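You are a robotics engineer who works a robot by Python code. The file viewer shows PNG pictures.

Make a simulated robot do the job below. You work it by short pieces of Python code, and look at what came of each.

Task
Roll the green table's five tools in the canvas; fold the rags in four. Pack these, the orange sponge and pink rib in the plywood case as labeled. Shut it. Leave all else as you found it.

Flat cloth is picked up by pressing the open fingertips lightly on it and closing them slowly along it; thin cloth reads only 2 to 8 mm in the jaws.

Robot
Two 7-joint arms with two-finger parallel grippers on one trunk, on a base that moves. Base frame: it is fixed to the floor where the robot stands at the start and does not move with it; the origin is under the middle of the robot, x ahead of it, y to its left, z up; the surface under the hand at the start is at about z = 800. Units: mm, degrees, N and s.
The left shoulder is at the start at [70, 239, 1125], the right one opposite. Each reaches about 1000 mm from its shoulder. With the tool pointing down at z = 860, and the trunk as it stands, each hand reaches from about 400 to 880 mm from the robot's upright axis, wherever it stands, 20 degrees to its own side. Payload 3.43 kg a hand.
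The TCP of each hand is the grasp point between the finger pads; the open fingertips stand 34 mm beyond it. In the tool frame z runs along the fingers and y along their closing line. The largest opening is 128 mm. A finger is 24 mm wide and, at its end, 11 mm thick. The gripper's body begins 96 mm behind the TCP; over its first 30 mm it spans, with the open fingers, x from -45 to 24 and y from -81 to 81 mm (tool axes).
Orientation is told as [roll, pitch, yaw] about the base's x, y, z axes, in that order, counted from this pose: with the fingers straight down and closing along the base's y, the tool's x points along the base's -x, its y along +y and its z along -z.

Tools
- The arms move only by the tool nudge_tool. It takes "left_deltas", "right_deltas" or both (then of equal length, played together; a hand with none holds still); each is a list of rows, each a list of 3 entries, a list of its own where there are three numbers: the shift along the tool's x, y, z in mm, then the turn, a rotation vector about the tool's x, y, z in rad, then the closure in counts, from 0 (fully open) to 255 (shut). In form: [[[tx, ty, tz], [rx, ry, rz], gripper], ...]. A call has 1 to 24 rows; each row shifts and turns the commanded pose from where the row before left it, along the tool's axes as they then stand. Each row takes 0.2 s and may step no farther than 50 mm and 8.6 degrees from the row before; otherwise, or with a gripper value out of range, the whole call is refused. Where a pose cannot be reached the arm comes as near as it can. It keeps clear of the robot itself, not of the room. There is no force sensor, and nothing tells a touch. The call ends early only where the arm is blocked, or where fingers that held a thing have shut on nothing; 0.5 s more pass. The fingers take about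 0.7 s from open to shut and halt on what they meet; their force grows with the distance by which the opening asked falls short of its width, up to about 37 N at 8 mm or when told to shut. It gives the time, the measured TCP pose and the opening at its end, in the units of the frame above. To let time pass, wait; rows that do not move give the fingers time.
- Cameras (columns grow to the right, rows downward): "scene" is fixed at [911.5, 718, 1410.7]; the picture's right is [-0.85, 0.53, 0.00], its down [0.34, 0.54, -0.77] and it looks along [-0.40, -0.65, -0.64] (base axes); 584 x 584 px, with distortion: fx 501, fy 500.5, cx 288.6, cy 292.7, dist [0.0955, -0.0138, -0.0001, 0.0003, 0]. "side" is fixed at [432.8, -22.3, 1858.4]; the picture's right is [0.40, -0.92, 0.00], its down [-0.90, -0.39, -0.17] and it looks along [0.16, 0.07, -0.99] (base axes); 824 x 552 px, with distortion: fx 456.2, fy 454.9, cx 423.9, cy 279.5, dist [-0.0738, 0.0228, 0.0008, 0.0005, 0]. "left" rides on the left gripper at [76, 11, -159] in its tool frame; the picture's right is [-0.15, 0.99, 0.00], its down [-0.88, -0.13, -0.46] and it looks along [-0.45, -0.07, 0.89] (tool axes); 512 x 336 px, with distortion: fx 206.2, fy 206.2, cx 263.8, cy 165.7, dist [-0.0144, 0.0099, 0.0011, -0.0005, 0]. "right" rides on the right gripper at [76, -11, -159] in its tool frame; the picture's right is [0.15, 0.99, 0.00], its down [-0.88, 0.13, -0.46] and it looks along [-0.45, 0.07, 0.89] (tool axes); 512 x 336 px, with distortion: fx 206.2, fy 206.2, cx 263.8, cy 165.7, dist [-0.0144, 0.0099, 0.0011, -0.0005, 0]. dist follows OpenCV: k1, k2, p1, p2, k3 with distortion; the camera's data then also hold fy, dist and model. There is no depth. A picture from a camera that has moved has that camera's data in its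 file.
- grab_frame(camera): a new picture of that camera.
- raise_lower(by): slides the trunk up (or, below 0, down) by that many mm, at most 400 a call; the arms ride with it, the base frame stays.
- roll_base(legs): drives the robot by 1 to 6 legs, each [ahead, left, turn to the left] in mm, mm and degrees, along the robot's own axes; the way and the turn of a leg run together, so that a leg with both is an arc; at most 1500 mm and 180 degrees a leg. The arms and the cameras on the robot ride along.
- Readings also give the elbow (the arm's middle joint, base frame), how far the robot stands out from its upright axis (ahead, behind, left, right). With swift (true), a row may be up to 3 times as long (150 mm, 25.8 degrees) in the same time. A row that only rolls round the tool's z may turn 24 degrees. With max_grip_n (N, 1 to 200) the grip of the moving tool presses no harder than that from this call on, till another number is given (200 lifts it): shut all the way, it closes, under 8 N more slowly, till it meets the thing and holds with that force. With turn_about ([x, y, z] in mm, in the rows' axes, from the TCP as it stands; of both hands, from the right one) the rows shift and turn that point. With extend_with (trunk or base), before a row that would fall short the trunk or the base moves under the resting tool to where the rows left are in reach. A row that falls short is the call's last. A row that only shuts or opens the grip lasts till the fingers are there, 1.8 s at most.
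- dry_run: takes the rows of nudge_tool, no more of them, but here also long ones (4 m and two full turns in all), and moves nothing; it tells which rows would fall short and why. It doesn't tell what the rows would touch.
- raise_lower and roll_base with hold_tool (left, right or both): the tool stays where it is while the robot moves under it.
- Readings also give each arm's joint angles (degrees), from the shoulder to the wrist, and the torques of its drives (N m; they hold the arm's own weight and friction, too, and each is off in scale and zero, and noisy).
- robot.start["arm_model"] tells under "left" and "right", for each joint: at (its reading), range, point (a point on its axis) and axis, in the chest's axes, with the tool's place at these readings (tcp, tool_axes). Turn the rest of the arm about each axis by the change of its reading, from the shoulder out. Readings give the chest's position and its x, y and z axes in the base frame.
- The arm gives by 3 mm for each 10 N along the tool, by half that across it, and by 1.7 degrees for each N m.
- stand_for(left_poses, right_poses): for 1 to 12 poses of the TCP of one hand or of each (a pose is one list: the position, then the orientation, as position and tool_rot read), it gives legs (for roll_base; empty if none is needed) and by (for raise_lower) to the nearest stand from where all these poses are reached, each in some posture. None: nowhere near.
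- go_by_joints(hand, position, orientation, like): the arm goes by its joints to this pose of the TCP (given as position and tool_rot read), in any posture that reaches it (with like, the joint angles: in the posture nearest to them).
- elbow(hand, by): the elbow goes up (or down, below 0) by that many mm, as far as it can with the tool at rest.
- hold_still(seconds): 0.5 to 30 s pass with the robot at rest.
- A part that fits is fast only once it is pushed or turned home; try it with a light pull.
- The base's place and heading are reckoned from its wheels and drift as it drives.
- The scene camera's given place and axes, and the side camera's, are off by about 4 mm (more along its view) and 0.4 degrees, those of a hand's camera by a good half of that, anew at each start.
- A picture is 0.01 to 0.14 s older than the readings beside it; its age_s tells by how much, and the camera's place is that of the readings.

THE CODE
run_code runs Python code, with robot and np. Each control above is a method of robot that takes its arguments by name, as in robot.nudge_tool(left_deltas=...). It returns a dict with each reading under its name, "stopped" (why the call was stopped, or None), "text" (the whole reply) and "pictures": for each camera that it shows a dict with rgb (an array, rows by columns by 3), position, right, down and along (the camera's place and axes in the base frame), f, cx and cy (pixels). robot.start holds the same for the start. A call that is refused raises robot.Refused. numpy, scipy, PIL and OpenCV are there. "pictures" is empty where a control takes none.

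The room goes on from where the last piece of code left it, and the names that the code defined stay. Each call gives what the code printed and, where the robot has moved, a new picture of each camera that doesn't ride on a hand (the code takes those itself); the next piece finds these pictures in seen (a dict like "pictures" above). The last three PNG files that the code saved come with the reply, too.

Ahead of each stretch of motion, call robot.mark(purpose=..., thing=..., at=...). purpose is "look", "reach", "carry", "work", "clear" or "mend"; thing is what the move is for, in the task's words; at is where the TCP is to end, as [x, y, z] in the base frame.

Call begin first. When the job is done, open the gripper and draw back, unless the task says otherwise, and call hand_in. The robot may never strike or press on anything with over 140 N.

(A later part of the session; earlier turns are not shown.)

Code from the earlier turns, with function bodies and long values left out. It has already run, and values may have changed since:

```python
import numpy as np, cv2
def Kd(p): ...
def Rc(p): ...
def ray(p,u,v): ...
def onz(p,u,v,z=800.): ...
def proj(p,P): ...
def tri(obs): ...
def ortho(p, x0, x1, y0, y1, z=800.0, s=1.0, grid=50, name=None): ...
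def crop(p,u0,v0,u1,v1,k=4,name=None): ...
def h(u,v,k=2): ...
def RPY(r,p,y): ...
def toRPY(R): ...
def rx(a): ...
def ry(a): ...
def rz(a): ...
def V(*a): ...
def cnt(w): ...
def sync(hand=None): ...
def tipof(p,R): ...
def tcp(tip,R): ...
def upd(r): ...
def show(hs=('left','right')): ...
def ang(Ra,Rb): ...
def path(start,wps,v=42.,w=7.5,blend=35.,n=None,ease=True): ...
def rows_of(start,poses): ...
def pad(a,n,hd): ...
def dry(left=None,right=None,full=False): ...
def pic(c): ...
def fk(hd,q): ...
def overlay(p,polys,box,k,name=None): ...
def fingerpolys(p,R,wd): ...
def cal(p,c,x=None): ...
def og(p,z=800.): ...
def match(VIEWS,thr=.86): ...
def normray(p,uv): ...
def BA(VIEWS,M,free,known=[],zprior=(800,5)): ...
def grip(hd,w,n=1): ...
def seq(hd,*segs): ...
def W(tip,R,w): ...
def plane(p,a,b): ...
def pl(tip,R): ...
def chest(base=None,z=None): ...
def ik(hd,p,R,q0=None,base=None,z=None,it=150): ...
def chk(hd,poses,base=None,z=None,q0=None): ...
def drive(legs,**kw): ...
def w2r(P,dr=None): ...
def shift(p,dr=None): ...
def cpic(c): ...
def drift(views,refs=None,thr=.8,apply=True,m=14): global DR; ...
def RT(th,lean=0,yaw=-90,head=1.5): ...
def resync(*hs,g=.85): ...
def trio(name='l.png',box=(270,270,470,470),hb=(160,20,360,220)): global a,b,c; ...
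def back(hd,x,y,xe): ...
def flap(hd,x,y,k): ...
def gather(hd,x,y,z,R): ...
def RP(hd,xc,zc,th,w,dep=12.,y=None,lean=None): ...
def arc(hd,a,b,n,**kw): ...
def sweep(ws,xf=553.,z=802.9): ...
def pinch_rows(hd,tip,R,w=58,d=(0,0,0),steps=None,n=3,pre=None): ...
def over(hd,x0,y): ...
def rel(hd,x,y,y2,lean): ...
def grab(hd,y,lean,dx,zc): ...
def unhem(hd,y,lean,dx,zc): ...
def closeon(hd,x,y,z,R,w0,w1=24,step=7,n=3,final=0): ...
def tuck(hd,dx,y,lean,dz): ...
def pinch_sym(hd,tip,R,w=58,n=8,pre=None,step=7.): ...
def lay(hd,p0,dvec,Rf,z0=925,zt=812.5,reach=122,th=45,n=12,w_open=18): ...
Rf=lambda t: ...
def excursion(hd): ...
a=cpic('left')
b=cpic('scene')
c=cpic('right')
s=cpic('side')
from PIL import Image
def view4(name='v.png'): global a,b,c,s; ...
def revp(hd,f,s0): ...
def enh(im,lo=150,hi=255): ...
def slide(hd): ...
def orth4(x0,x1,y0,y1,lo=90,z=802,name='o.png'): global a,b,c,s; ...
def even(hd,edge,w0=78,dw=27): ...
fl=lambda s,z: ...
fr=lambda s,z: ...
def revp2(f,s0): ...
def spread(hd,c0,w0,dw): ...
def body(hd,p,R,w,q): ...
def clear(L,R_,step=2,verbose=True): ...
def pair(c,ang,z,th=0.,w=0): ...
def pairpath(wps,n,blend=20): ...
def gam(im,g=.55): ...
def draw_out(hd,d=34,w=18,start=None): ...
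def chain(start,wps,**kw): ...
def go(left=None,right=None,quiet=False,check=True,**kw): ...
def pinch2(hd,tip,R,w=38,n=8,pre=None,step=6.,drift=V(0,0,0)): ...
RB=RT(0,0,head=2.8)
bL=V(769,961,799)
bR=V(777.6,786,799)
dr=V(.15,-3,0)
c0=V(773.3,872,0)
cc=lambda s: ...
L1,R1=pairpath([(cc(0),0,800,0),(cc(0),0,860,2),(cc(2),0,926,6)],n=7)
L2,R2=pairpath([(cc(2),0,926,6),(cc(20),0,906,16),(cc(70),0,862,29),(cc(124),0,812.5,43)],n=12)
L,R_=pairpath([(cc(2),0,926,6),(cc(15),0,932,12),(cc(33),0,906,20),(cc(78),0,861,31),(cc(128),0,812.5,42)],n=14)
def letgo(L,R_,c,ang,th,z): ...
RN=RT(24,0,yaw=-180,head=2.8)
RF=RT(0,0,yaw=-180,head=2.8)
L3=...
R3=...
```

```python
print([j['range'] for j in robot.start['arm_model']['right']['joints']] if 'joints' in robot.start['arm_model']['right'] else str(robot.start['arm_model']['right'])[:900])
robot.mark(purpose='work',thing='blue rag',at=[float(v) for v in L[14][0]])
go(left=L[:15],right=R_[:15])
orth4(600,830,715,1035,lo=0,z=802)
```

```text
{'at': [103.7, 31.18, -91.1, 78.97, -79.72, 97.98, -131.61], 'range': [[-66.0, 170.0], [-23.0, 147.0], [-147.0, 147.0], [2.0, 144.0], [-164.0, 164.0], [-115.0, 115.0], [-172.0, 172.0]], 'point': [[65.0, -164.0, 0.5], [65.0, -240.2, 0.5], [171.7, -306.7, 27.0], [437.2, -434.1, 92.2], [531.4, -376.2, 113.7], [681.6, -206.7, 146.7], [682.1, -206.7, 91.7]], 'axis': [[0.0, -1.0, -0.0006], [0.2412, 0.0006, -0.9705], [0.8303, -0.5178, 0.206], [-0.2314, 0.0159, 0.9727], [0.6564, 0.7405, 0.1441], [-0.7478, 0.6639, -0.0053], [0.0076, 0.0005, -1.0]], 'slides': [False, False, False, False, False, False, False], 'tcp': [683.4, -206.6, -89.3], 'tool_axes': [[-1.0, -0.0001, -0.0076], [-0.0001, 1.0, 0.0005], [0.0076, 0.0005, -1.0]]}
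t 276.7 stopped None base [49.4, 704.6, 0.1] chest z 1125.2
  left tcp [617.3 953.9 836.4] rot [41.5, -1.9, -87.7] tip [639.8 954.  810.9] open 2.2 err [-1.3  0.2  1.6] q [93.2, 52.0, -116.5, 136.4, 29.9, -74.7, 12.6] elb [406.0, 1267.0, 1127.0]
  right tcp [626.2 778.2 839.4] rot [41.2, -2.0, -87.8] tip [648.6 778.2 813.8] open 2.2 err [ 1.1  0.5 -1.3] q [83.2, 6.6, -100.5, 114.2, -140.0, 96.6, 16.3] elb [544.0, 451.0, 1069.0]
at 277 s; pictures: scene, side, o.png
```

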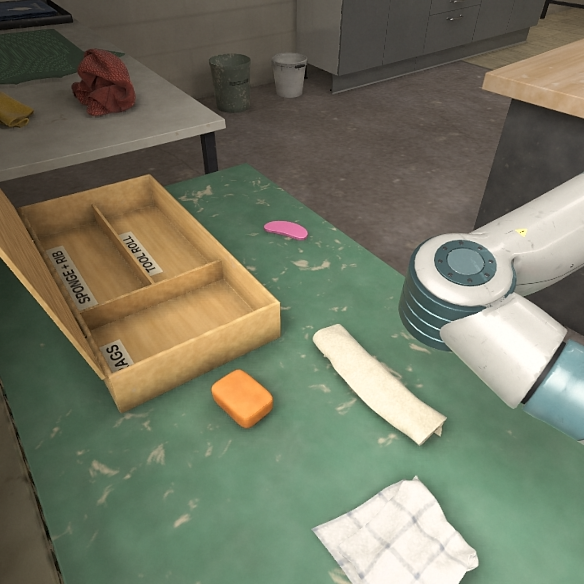

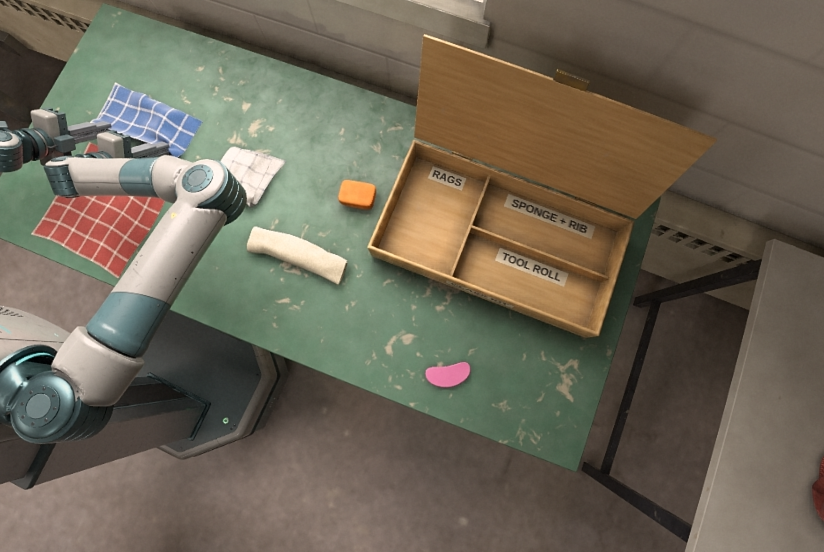

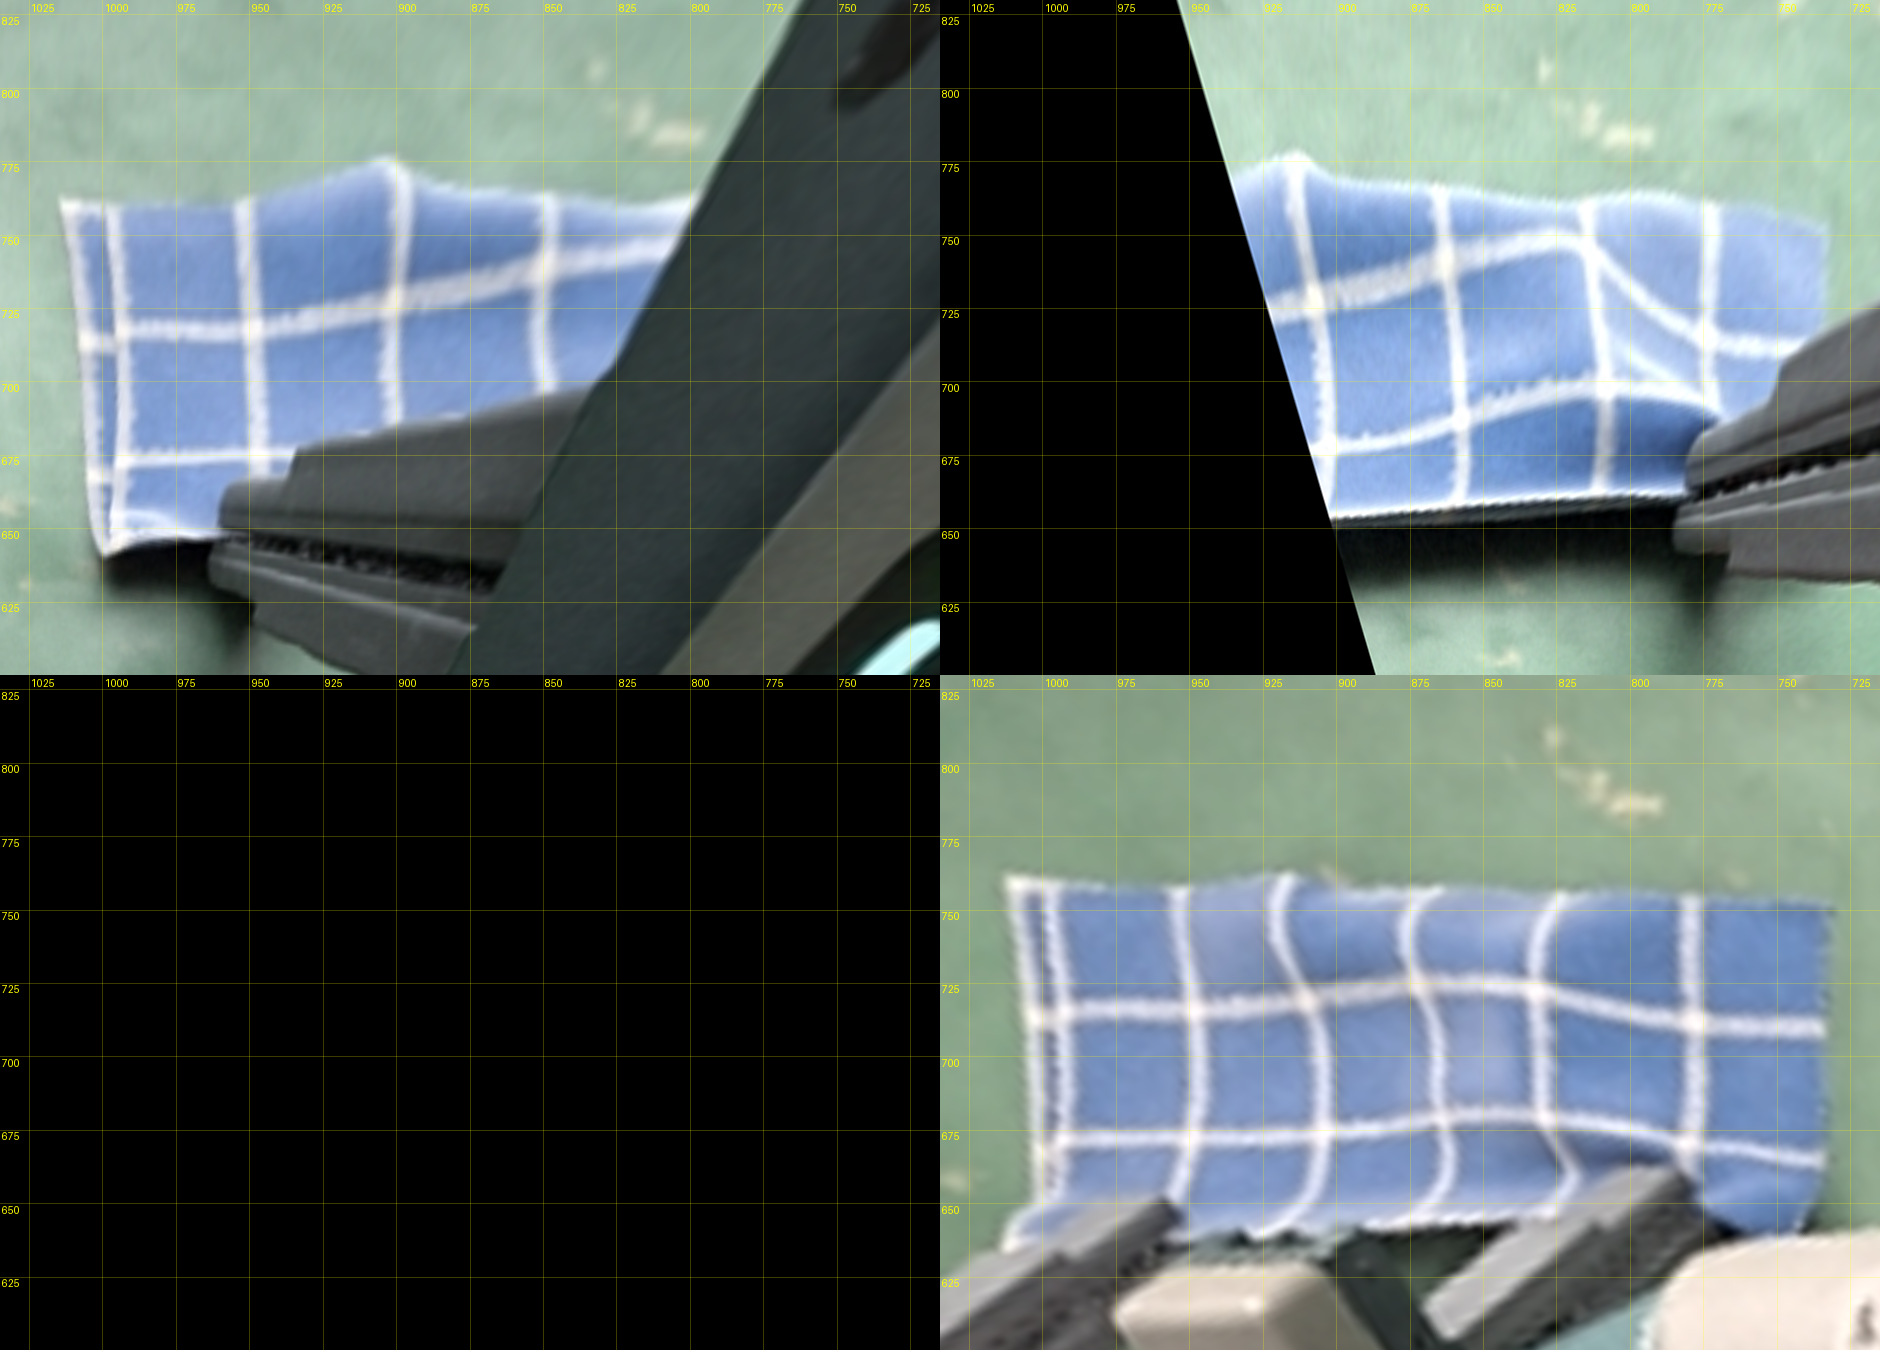

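```python
im=Image.new('RGB',(1900,1000))
im.paste(gam(crop(a,200,20,360,230,4),.8),(0,0)); im.paste(gam(crop(c,230,0,380,210,4),.8),(650,0)); im.paste(crop(s,90,70,215,170,5),(1260,0))
im.save('z.png')
def t2(p1,xy1,p2,xy2,z=802):
    u1=proj(p1,np.array([[*xy1,z]]))[0]; u2=proj(p2,np.array([[*xy2,z]]))[0]
    return tri([(p1,*u1),(p2,*u2)])
for A,B in (((724,832),(748,815)),((724,873),(742,863)),((719,910),(728,907)),((679,831),(698,808)),((679,864),(687,858)),((712,778),(714,773)),((760,917),(775,914))): print(t2(s,A,c,B))
```

```text
(array([719.8, 819.3, 818.8]), [0.8, 0.8])
(array([720.5, 862.1, 815.4]), [0.3, 0.3])
(array([717.3, 904.3, 809. ]), [0.3, 0.3])
(array([673.9, 814.5, 821.6]), [0.6, 0.6])
(array([677.3, 857.7, 809.8]), [0.2, 0.2])
(array([710.6, 775. , 805.2]), [0.7, 0.7])
(array([757.4, 909.7, 811.3]), [0.7, 0.7])
at 277 s; pictures: z.png
```

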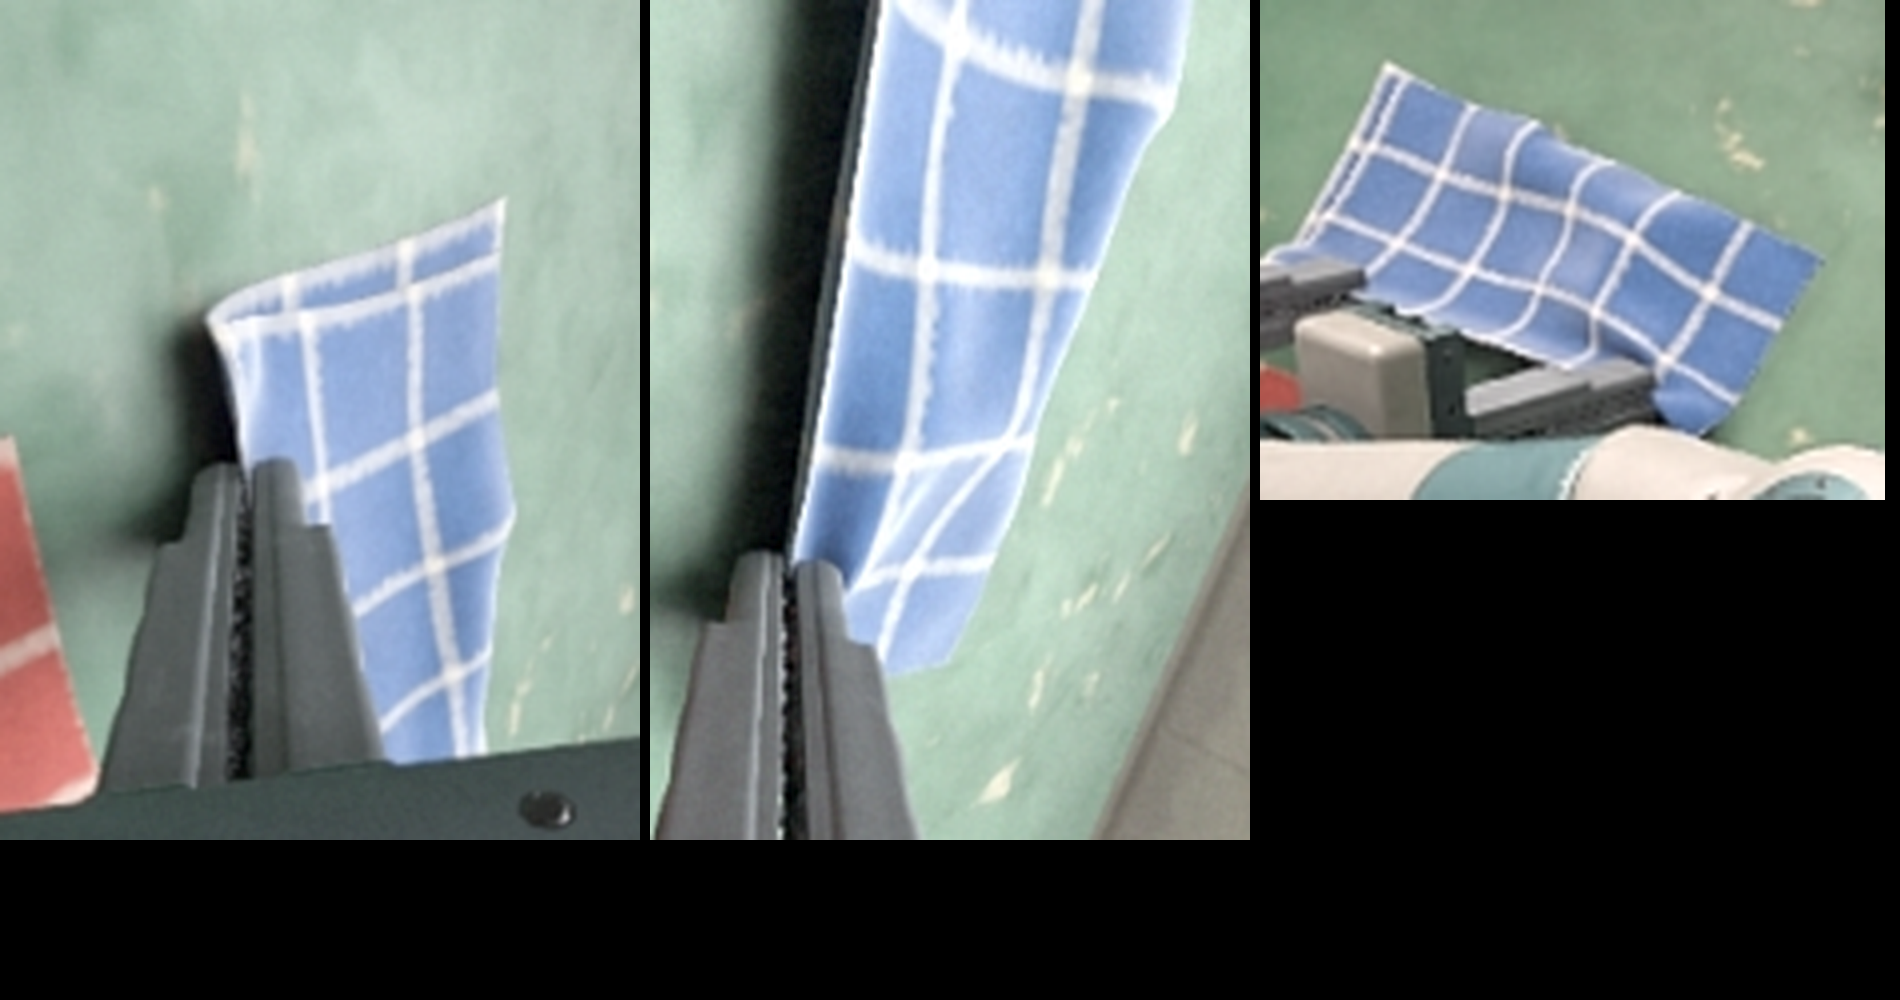

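```python
L3=chain(L[-1],[W(V(660,950,872),RT(24,0,yaw=-105,head=1.5),26),W(V(742,915,872),RT(6,0,yaw=-150,head=1.5),38),W(V(760,870,848),RT(0,0,yaw=-180,head=0),38)],n=16,blend=30)
R3=chain(R_[-1],[W(V(636,785,870),RT(34,0,yaw=-108,head=1.5),26),W(V(640,825,870),RT(27,0,yaw=-155,head=1.5),38),W(V(645,866,850),RT(24,0,yaw=-180,head=0),38)],n=16,blend=30)
robot.mark(purpose='reach',thing='blue rag',at=[760,870,833])
go(left=L[15:]+L3,right=R_[15:]+R3)
orth4(600,830,715,1035,lo=0,z=802)
im=Image.new('RGB',(1536,1400)); im.paste(crop(a,0,40,512,260,3),(0,0)); im.paste(crop(c,0,0,512,240,3),(0,670)); im.save('z.png')
```

```text
t 281.5 stopped None base [49.4, 704.6, 0.1] chest z 1124.5
  left tcp [758.9 870.8 882.3] rot [0.1, 0.1, -179.6] tip [759.  870.7 848.3] open 37.8 err [-1.1  0.8  0.3] q [101.2, 24.9, -110.7, 77.8, 103.4, -76.6, -130.0] elb [515.0, 1100.0, 1191.0]
  right tcp [632.  866.5 879.1] rot [0.2, 23.9, 180.0] tip [645.8 866.4 848. ] open 39.1 err [ 0.8  0.5 -2. ] q [79.7, -4.0, -82.7, 94.1, -124.3, 100.7, 92.5] elb [537.0, 531.0, 1053.0]
at 282 s; pictures: scene, side, o.png, z.png
```

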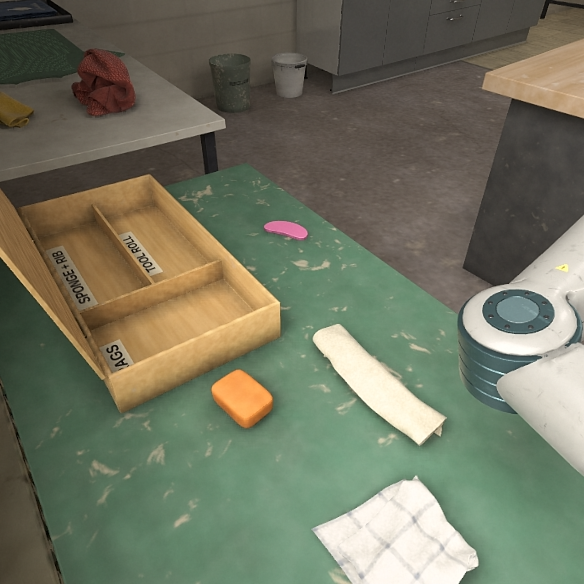

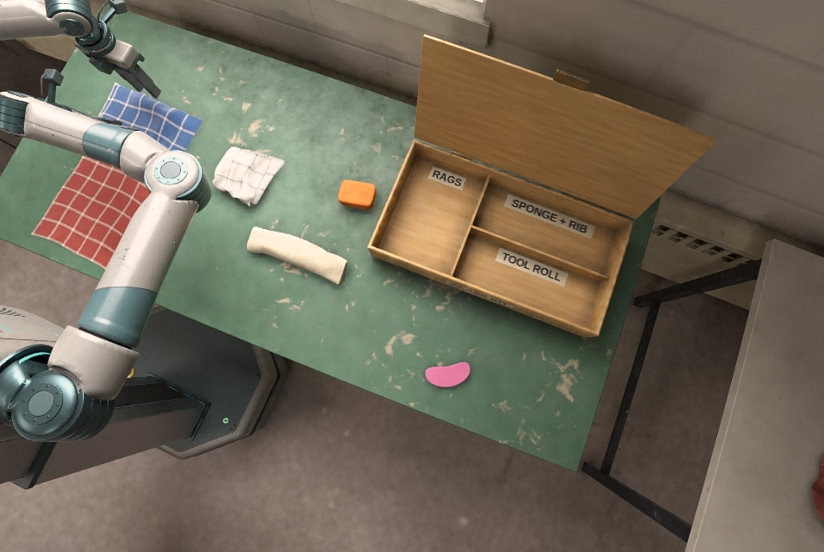

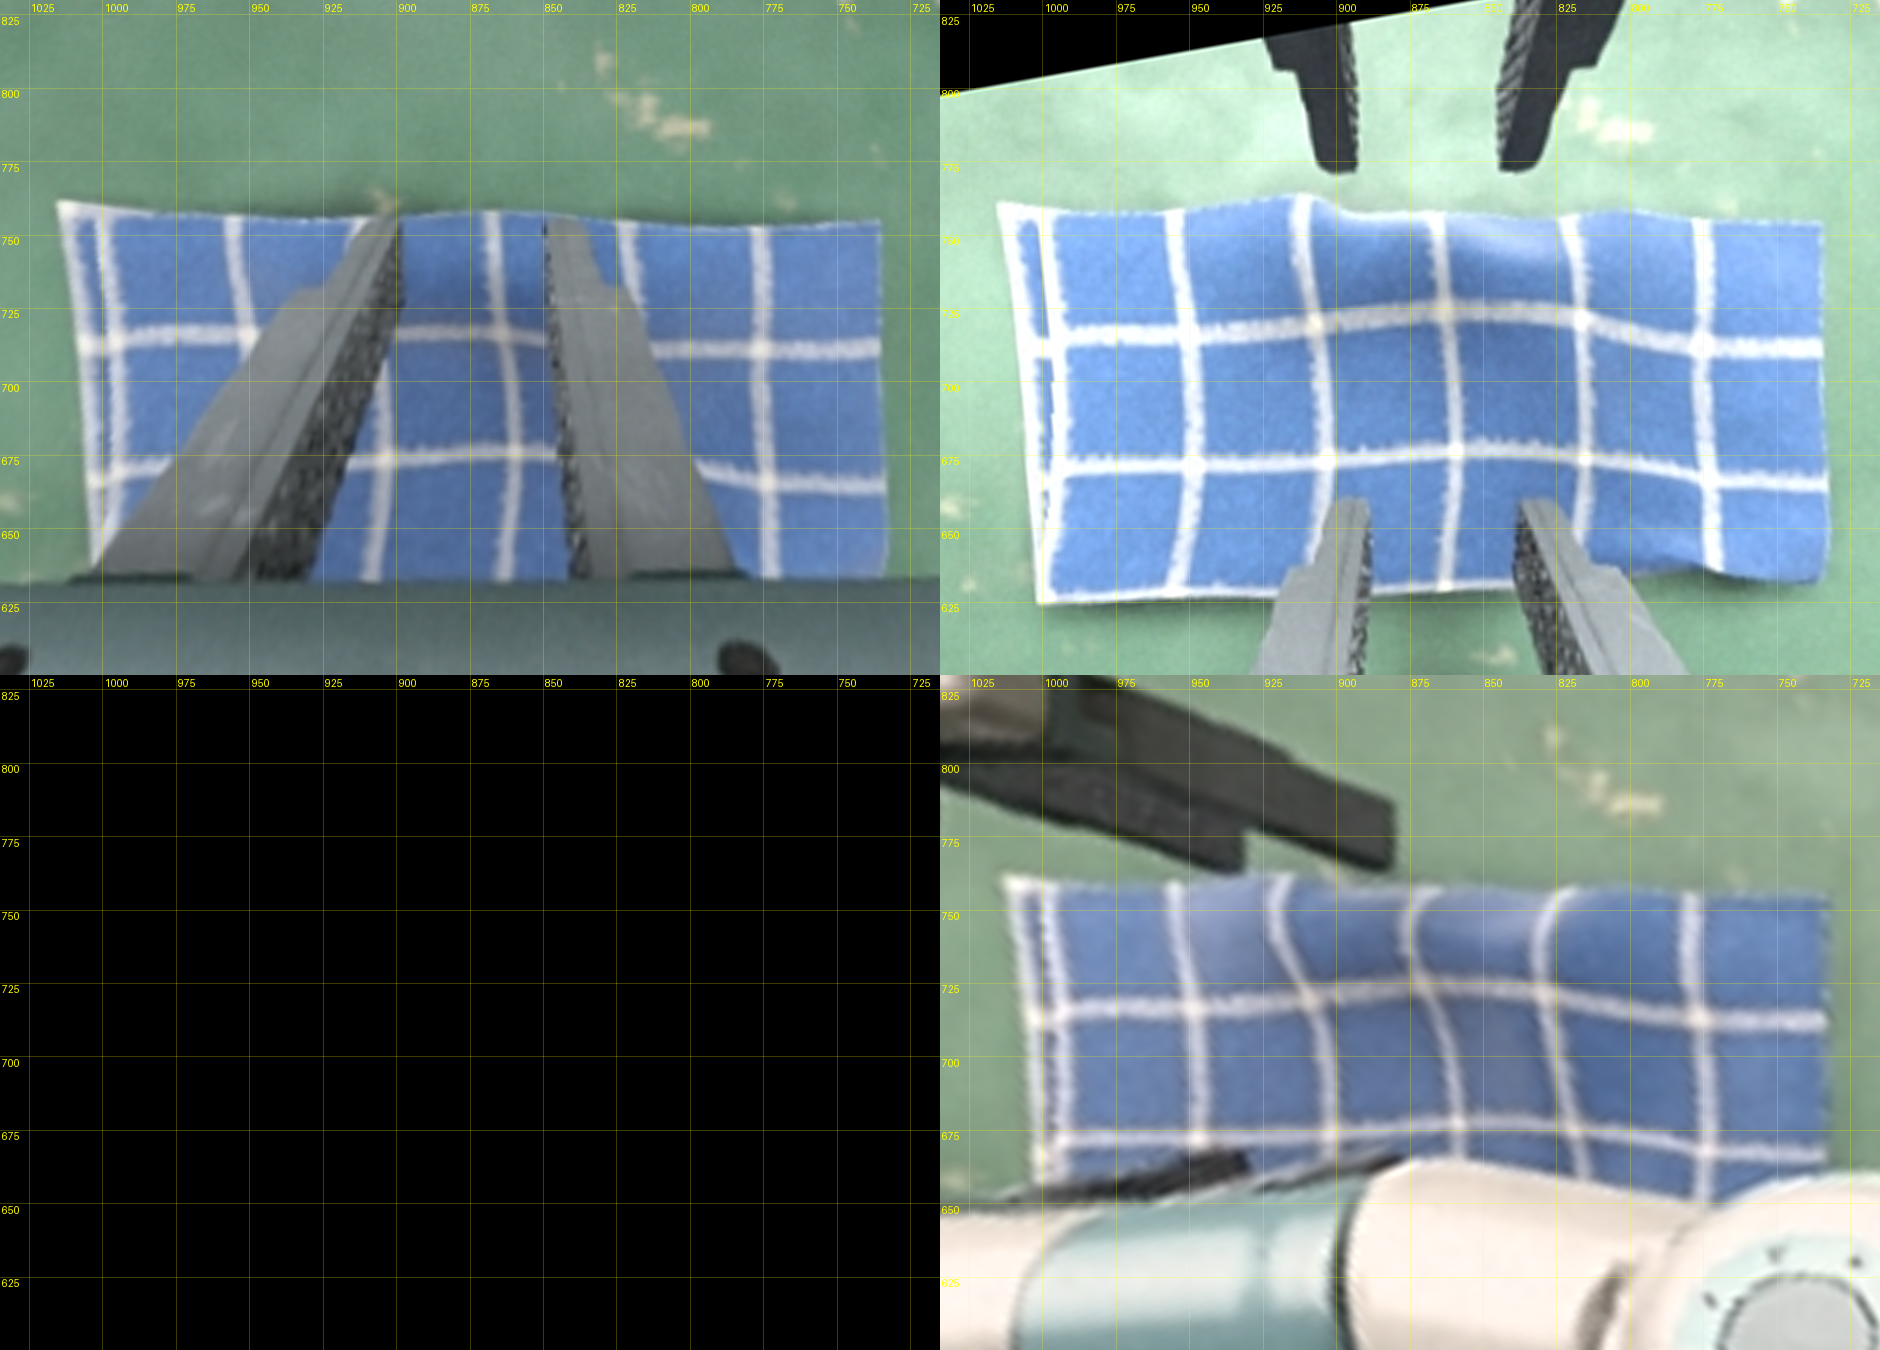

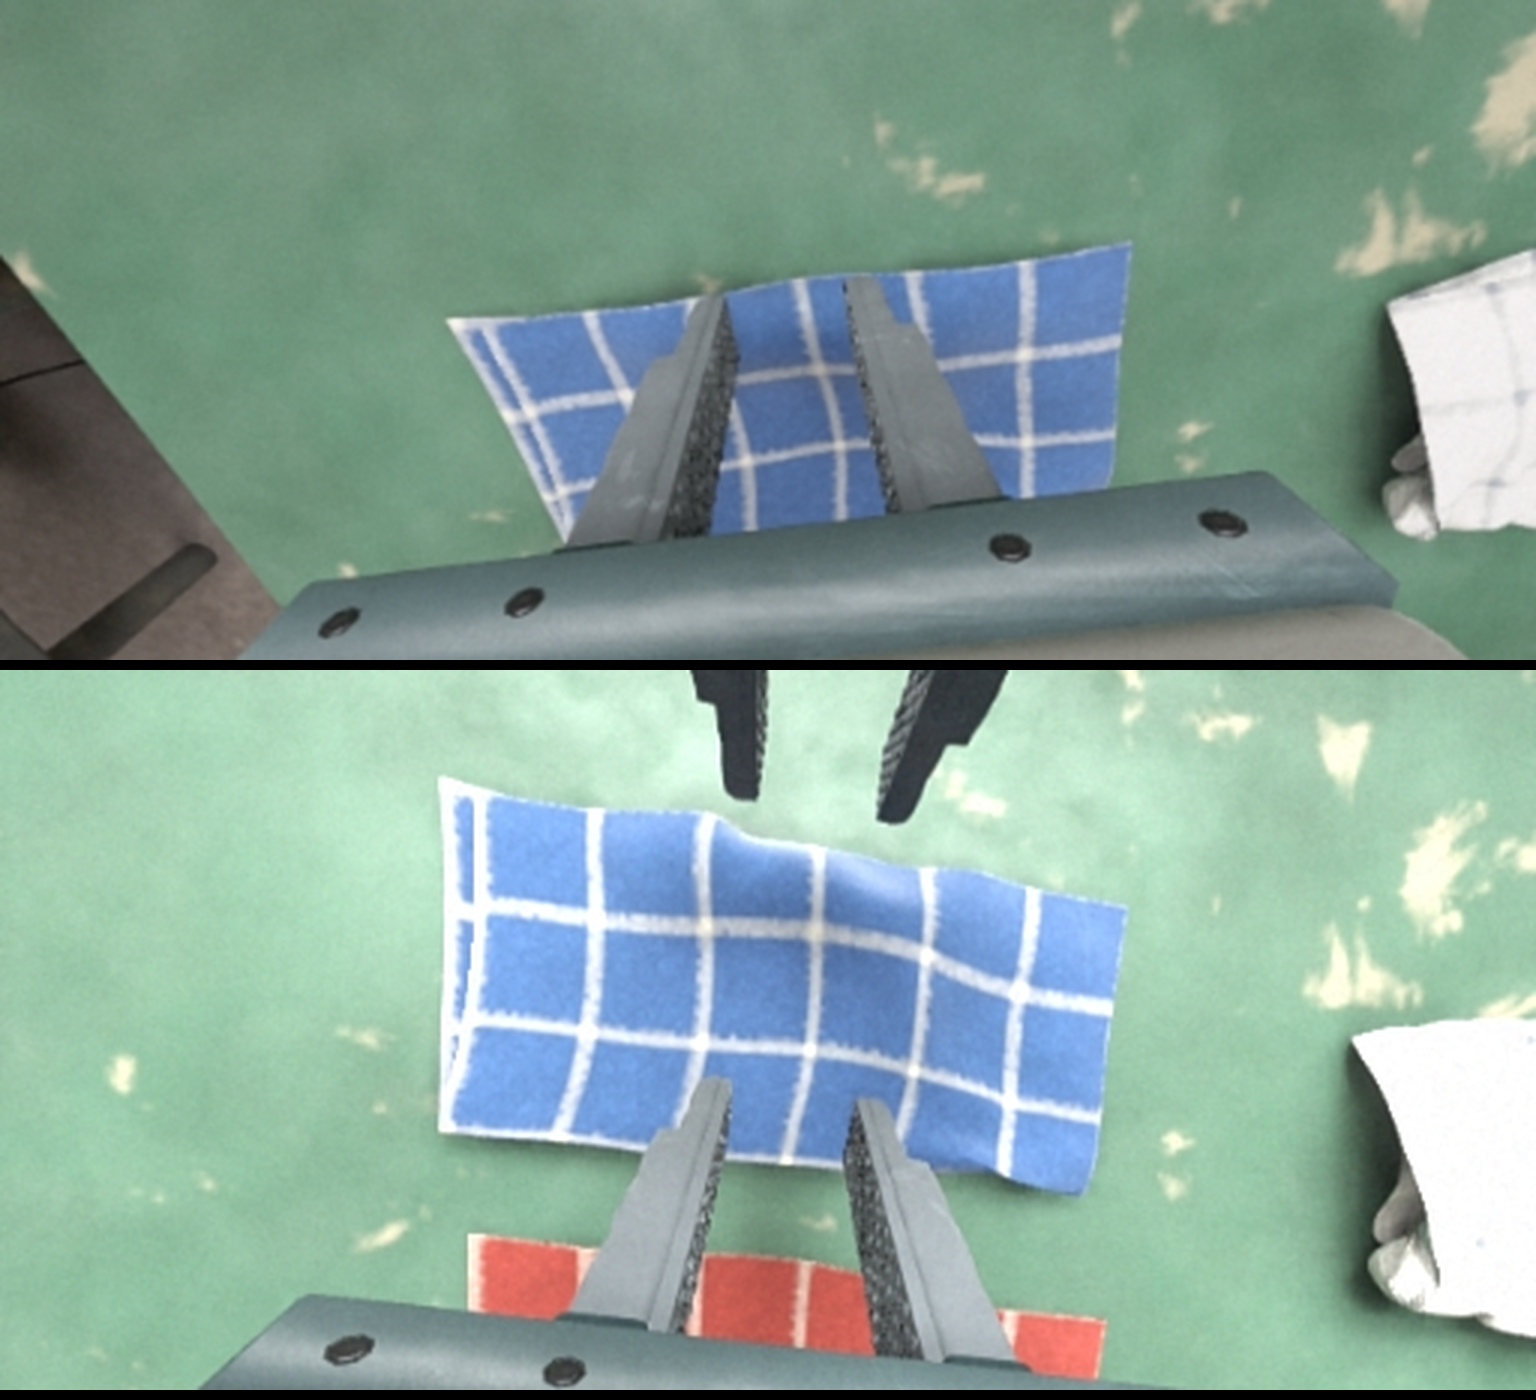

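```python
RN=RT(28,0,yaw=-180,head=2.5); RF=RT(-3,0,yaw=-180,head=2.5)
pN=V(645.5,867,799.3+12*np.sin(np.radians(28))); pF=V(732,871,799.5)
L=pinch2('left',pF,RF,40,n=5,step=6); R_=pinch2('right',pN,RN,40,n=5,step=6)
c0=(pN+pF)/2*V(1,1,0)
PAIR={'left':((pF-c0)*V(1,1,0),RF),'right':((pN-c0)*V(1,1,0)+V(0,0,4.5),RN)}
L2,R2=pairpath([(c0,0,800),(c0,0,850),(c0,3,895),(c0+V(10,-15,0),25,928),(c0+V(70,-130,0),87.5,940)],n=20)
clear(L+L2,R_+R2); dry(left=L+L2,right=R_+R2)
```

```text
[(0, 28, 8, 53, 0.0), (2, 31, 8, 53, 0.0), (4, 33, 8, 53, 0.0), (6, 34, 9, 53, 0.0), (8, 34, 9, 53, 0.0), (10, 34, 9, 53, 0.0), (12, 34, 9, 53, 0.0), (14, 34, 9, 53, 0.0), (16, 32, 8, 53, 0.0), (18, 30, 8, 53, 0.0), (20, 36, 9, 53, 0.0), (22, 46, 9, 53, 0.0), (24, 47, 12, 53, 0.0), (26, 47, 12, 53, 0.0), (28, 47, 12, 53, 0.0), (30, 47, 12, 53, 0.1), (32, 47, 12, 53, 0.1), (34, 46, 12, 53, 0.0), (34, 46, 12, 53, 0.0)]
q [ 111.   15. -116.   71.  118.  -77.  -41.] [ 83.  21. -66.  75. -85.  86. -38.]
every row is in reach
at 282 s; pictures: scene, side
```

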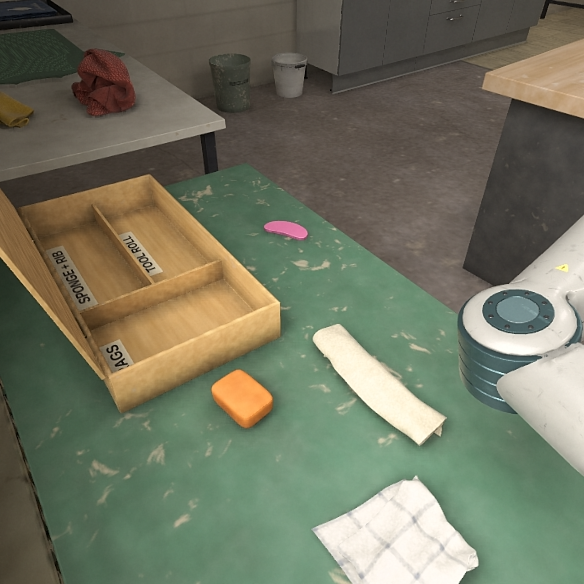

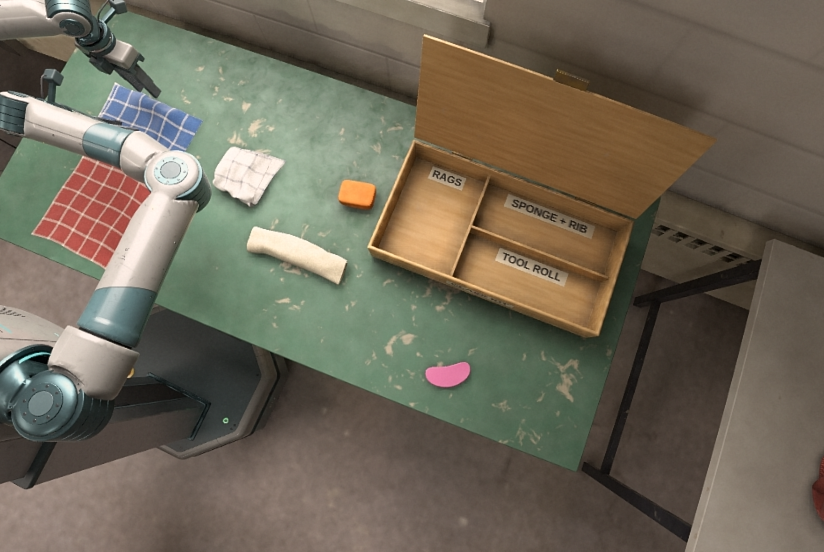

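```python
robot.mark(purpose='reach',thing='blue rag',at=[float(v) for v in L[-1][0]])
go(left=L,right=R_)
def hv(name='z.png',g=1.):
    global a,c,s,b
    a=cpic('left'); c=cpic('right'); s=cpic('side')
    im=Image.new('RGB',(1536,1400)); im.paste(gam(crop(a,0,20,512,250,3),g),(0,0)); im.paste(gam(crop(c,0,20,512,250,3),g),(0,700)); im.save(name)
hv('p.png')
robot.mark(purpose='work',thing='blue rag',at=[float(v) for v in L2[-1][0]])
go(left=L2[:4],right=R2[:4])
hv()
```

```text
t 290.7 stopped None base [49.4, 704.6, 0.1] chest z 1125.3
  left tcp [732.8 871.2 837.4] rot [-0.1, -3.1, -177.0] tip [731.  871.2 803.4] open 3.4 err [-1.   0.1  3.9] q [97.9, 25.5, -112.1, 80.3, 103.0, -74.9, -125.9] elb [517.0, 1105.0, 1168.0]
  right tcp [630.  866.9 837.6] rot [-0.3, 27.9, -177.5] tip [645.9 867.8 807.6] open 4.0 err [0.4 0.6 2.6] q [76.6, -2.9, -87.4, 96.4, -131.2, 96.5, 93.0] elb [533.0, 523.0, 1028.0]
t 292.1 stopped None base [49.4, 704.5, 0.1] chest z 1125.2
  left tcp [732.8 873.1 912.7] rot [0.1, -3.2, -175.4] tip [730.9 872.9 878.8] open 3.4 err [-0.9  0.6  1. ] q [103.9, 26.5, -110.0, 81.1, 107.2, -80.4, -124.9] elb [507.0, 1111.0, 1210.0]
  right tcp [630.6 864.3 910.7] rot [-0.1, 27.6, -175.8] tip [646.3 865.5 880.6] open 3.8 err [ 0.9  0.1 -1.5] q [82.1, -2.7, -82.0, 98.3, -124.9, 100.8, 90.6] elb [542.0, 521.0, 1072.0]
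at 292 s; pictures: scene, side, p.png, z.png
```

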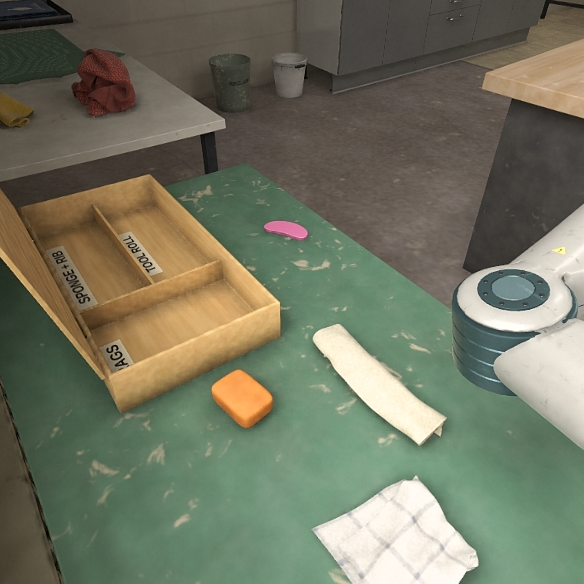

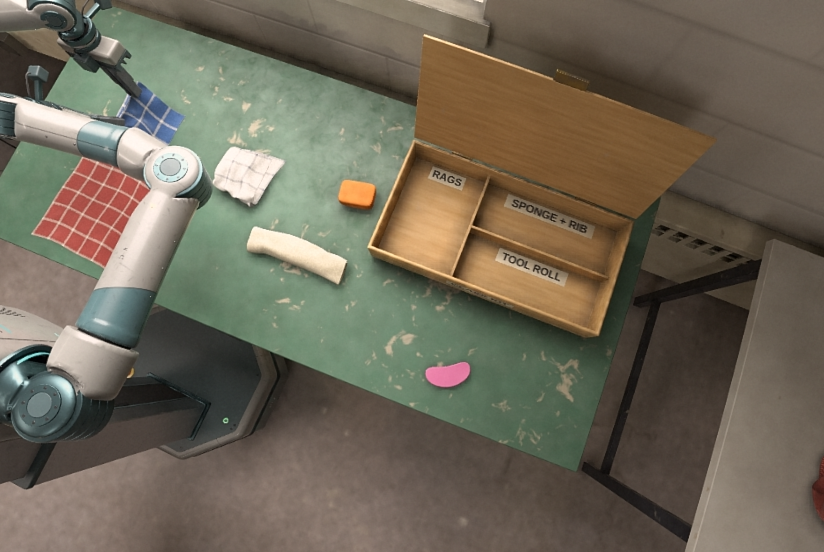

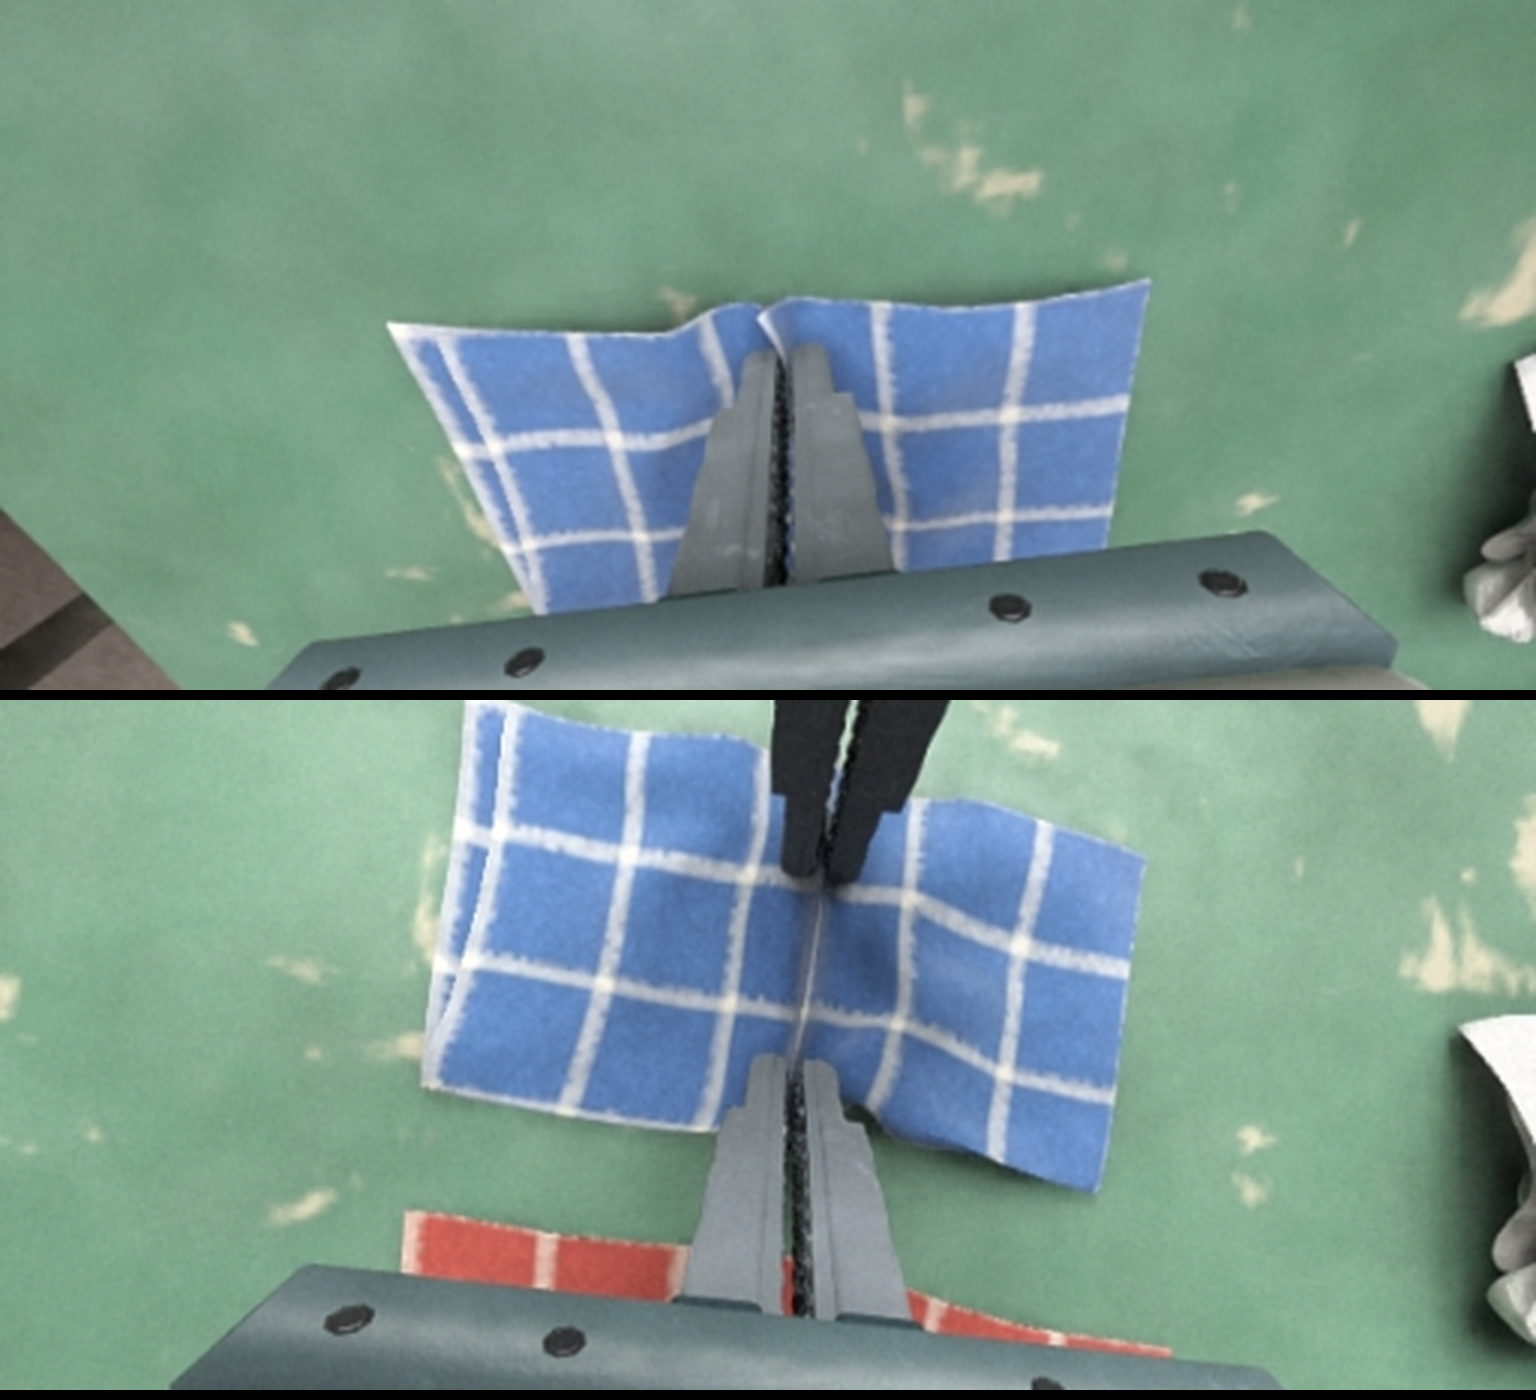

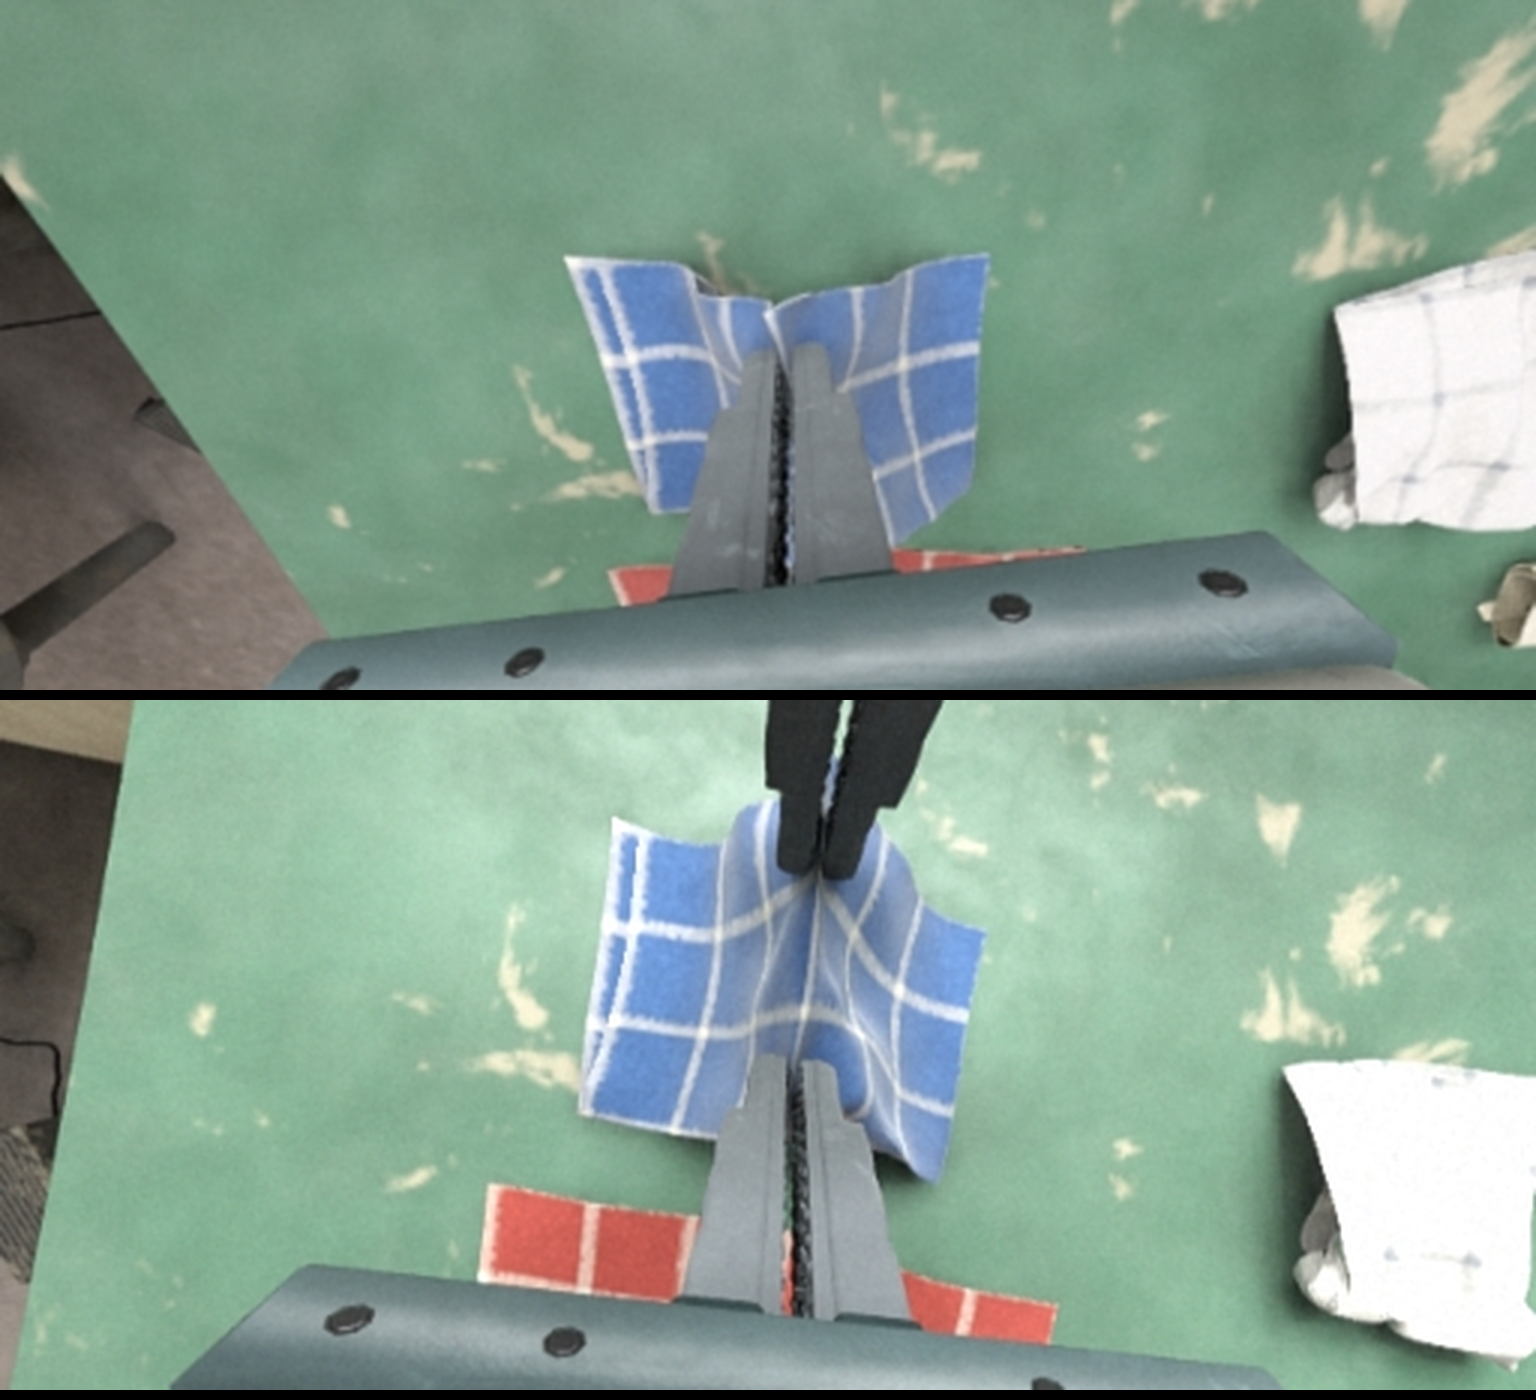

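```python
go(left=L2[4:],right=R2[4:])
hv(g=.75)
crop(s,110,40,270,190,6,'s.png')
```

```text
t 295.8 stopped None base [49.4, 704.6, 0.1] chest z 1125.6
  left tcp [759.  782.8 975.4] rot [-0.3, -2.9, -89.8] tip [758.8 781.1 941.4] open 3.4 err [ 0.4 -1.3  1.4] q [111.0, 15.2, -115.0, 72.1, 117.5, -77.0, -40.2] elb [517.0, 1031.0, 1264.0]
  right tcp [759.8 679.5 972.1] rot [-0.6, 28.1, -90.4] tip [759.6 695.5 942.1] open 2.0 err [ 0.9 -0.2 -2.4] q [83.6, 21.8, -68.4, 75.5, -83.5, 84.8, -37.1] elb [526.0, 338.0, 1092.0]
at 296 s; pictures: scene, side, z.png, s.png
```

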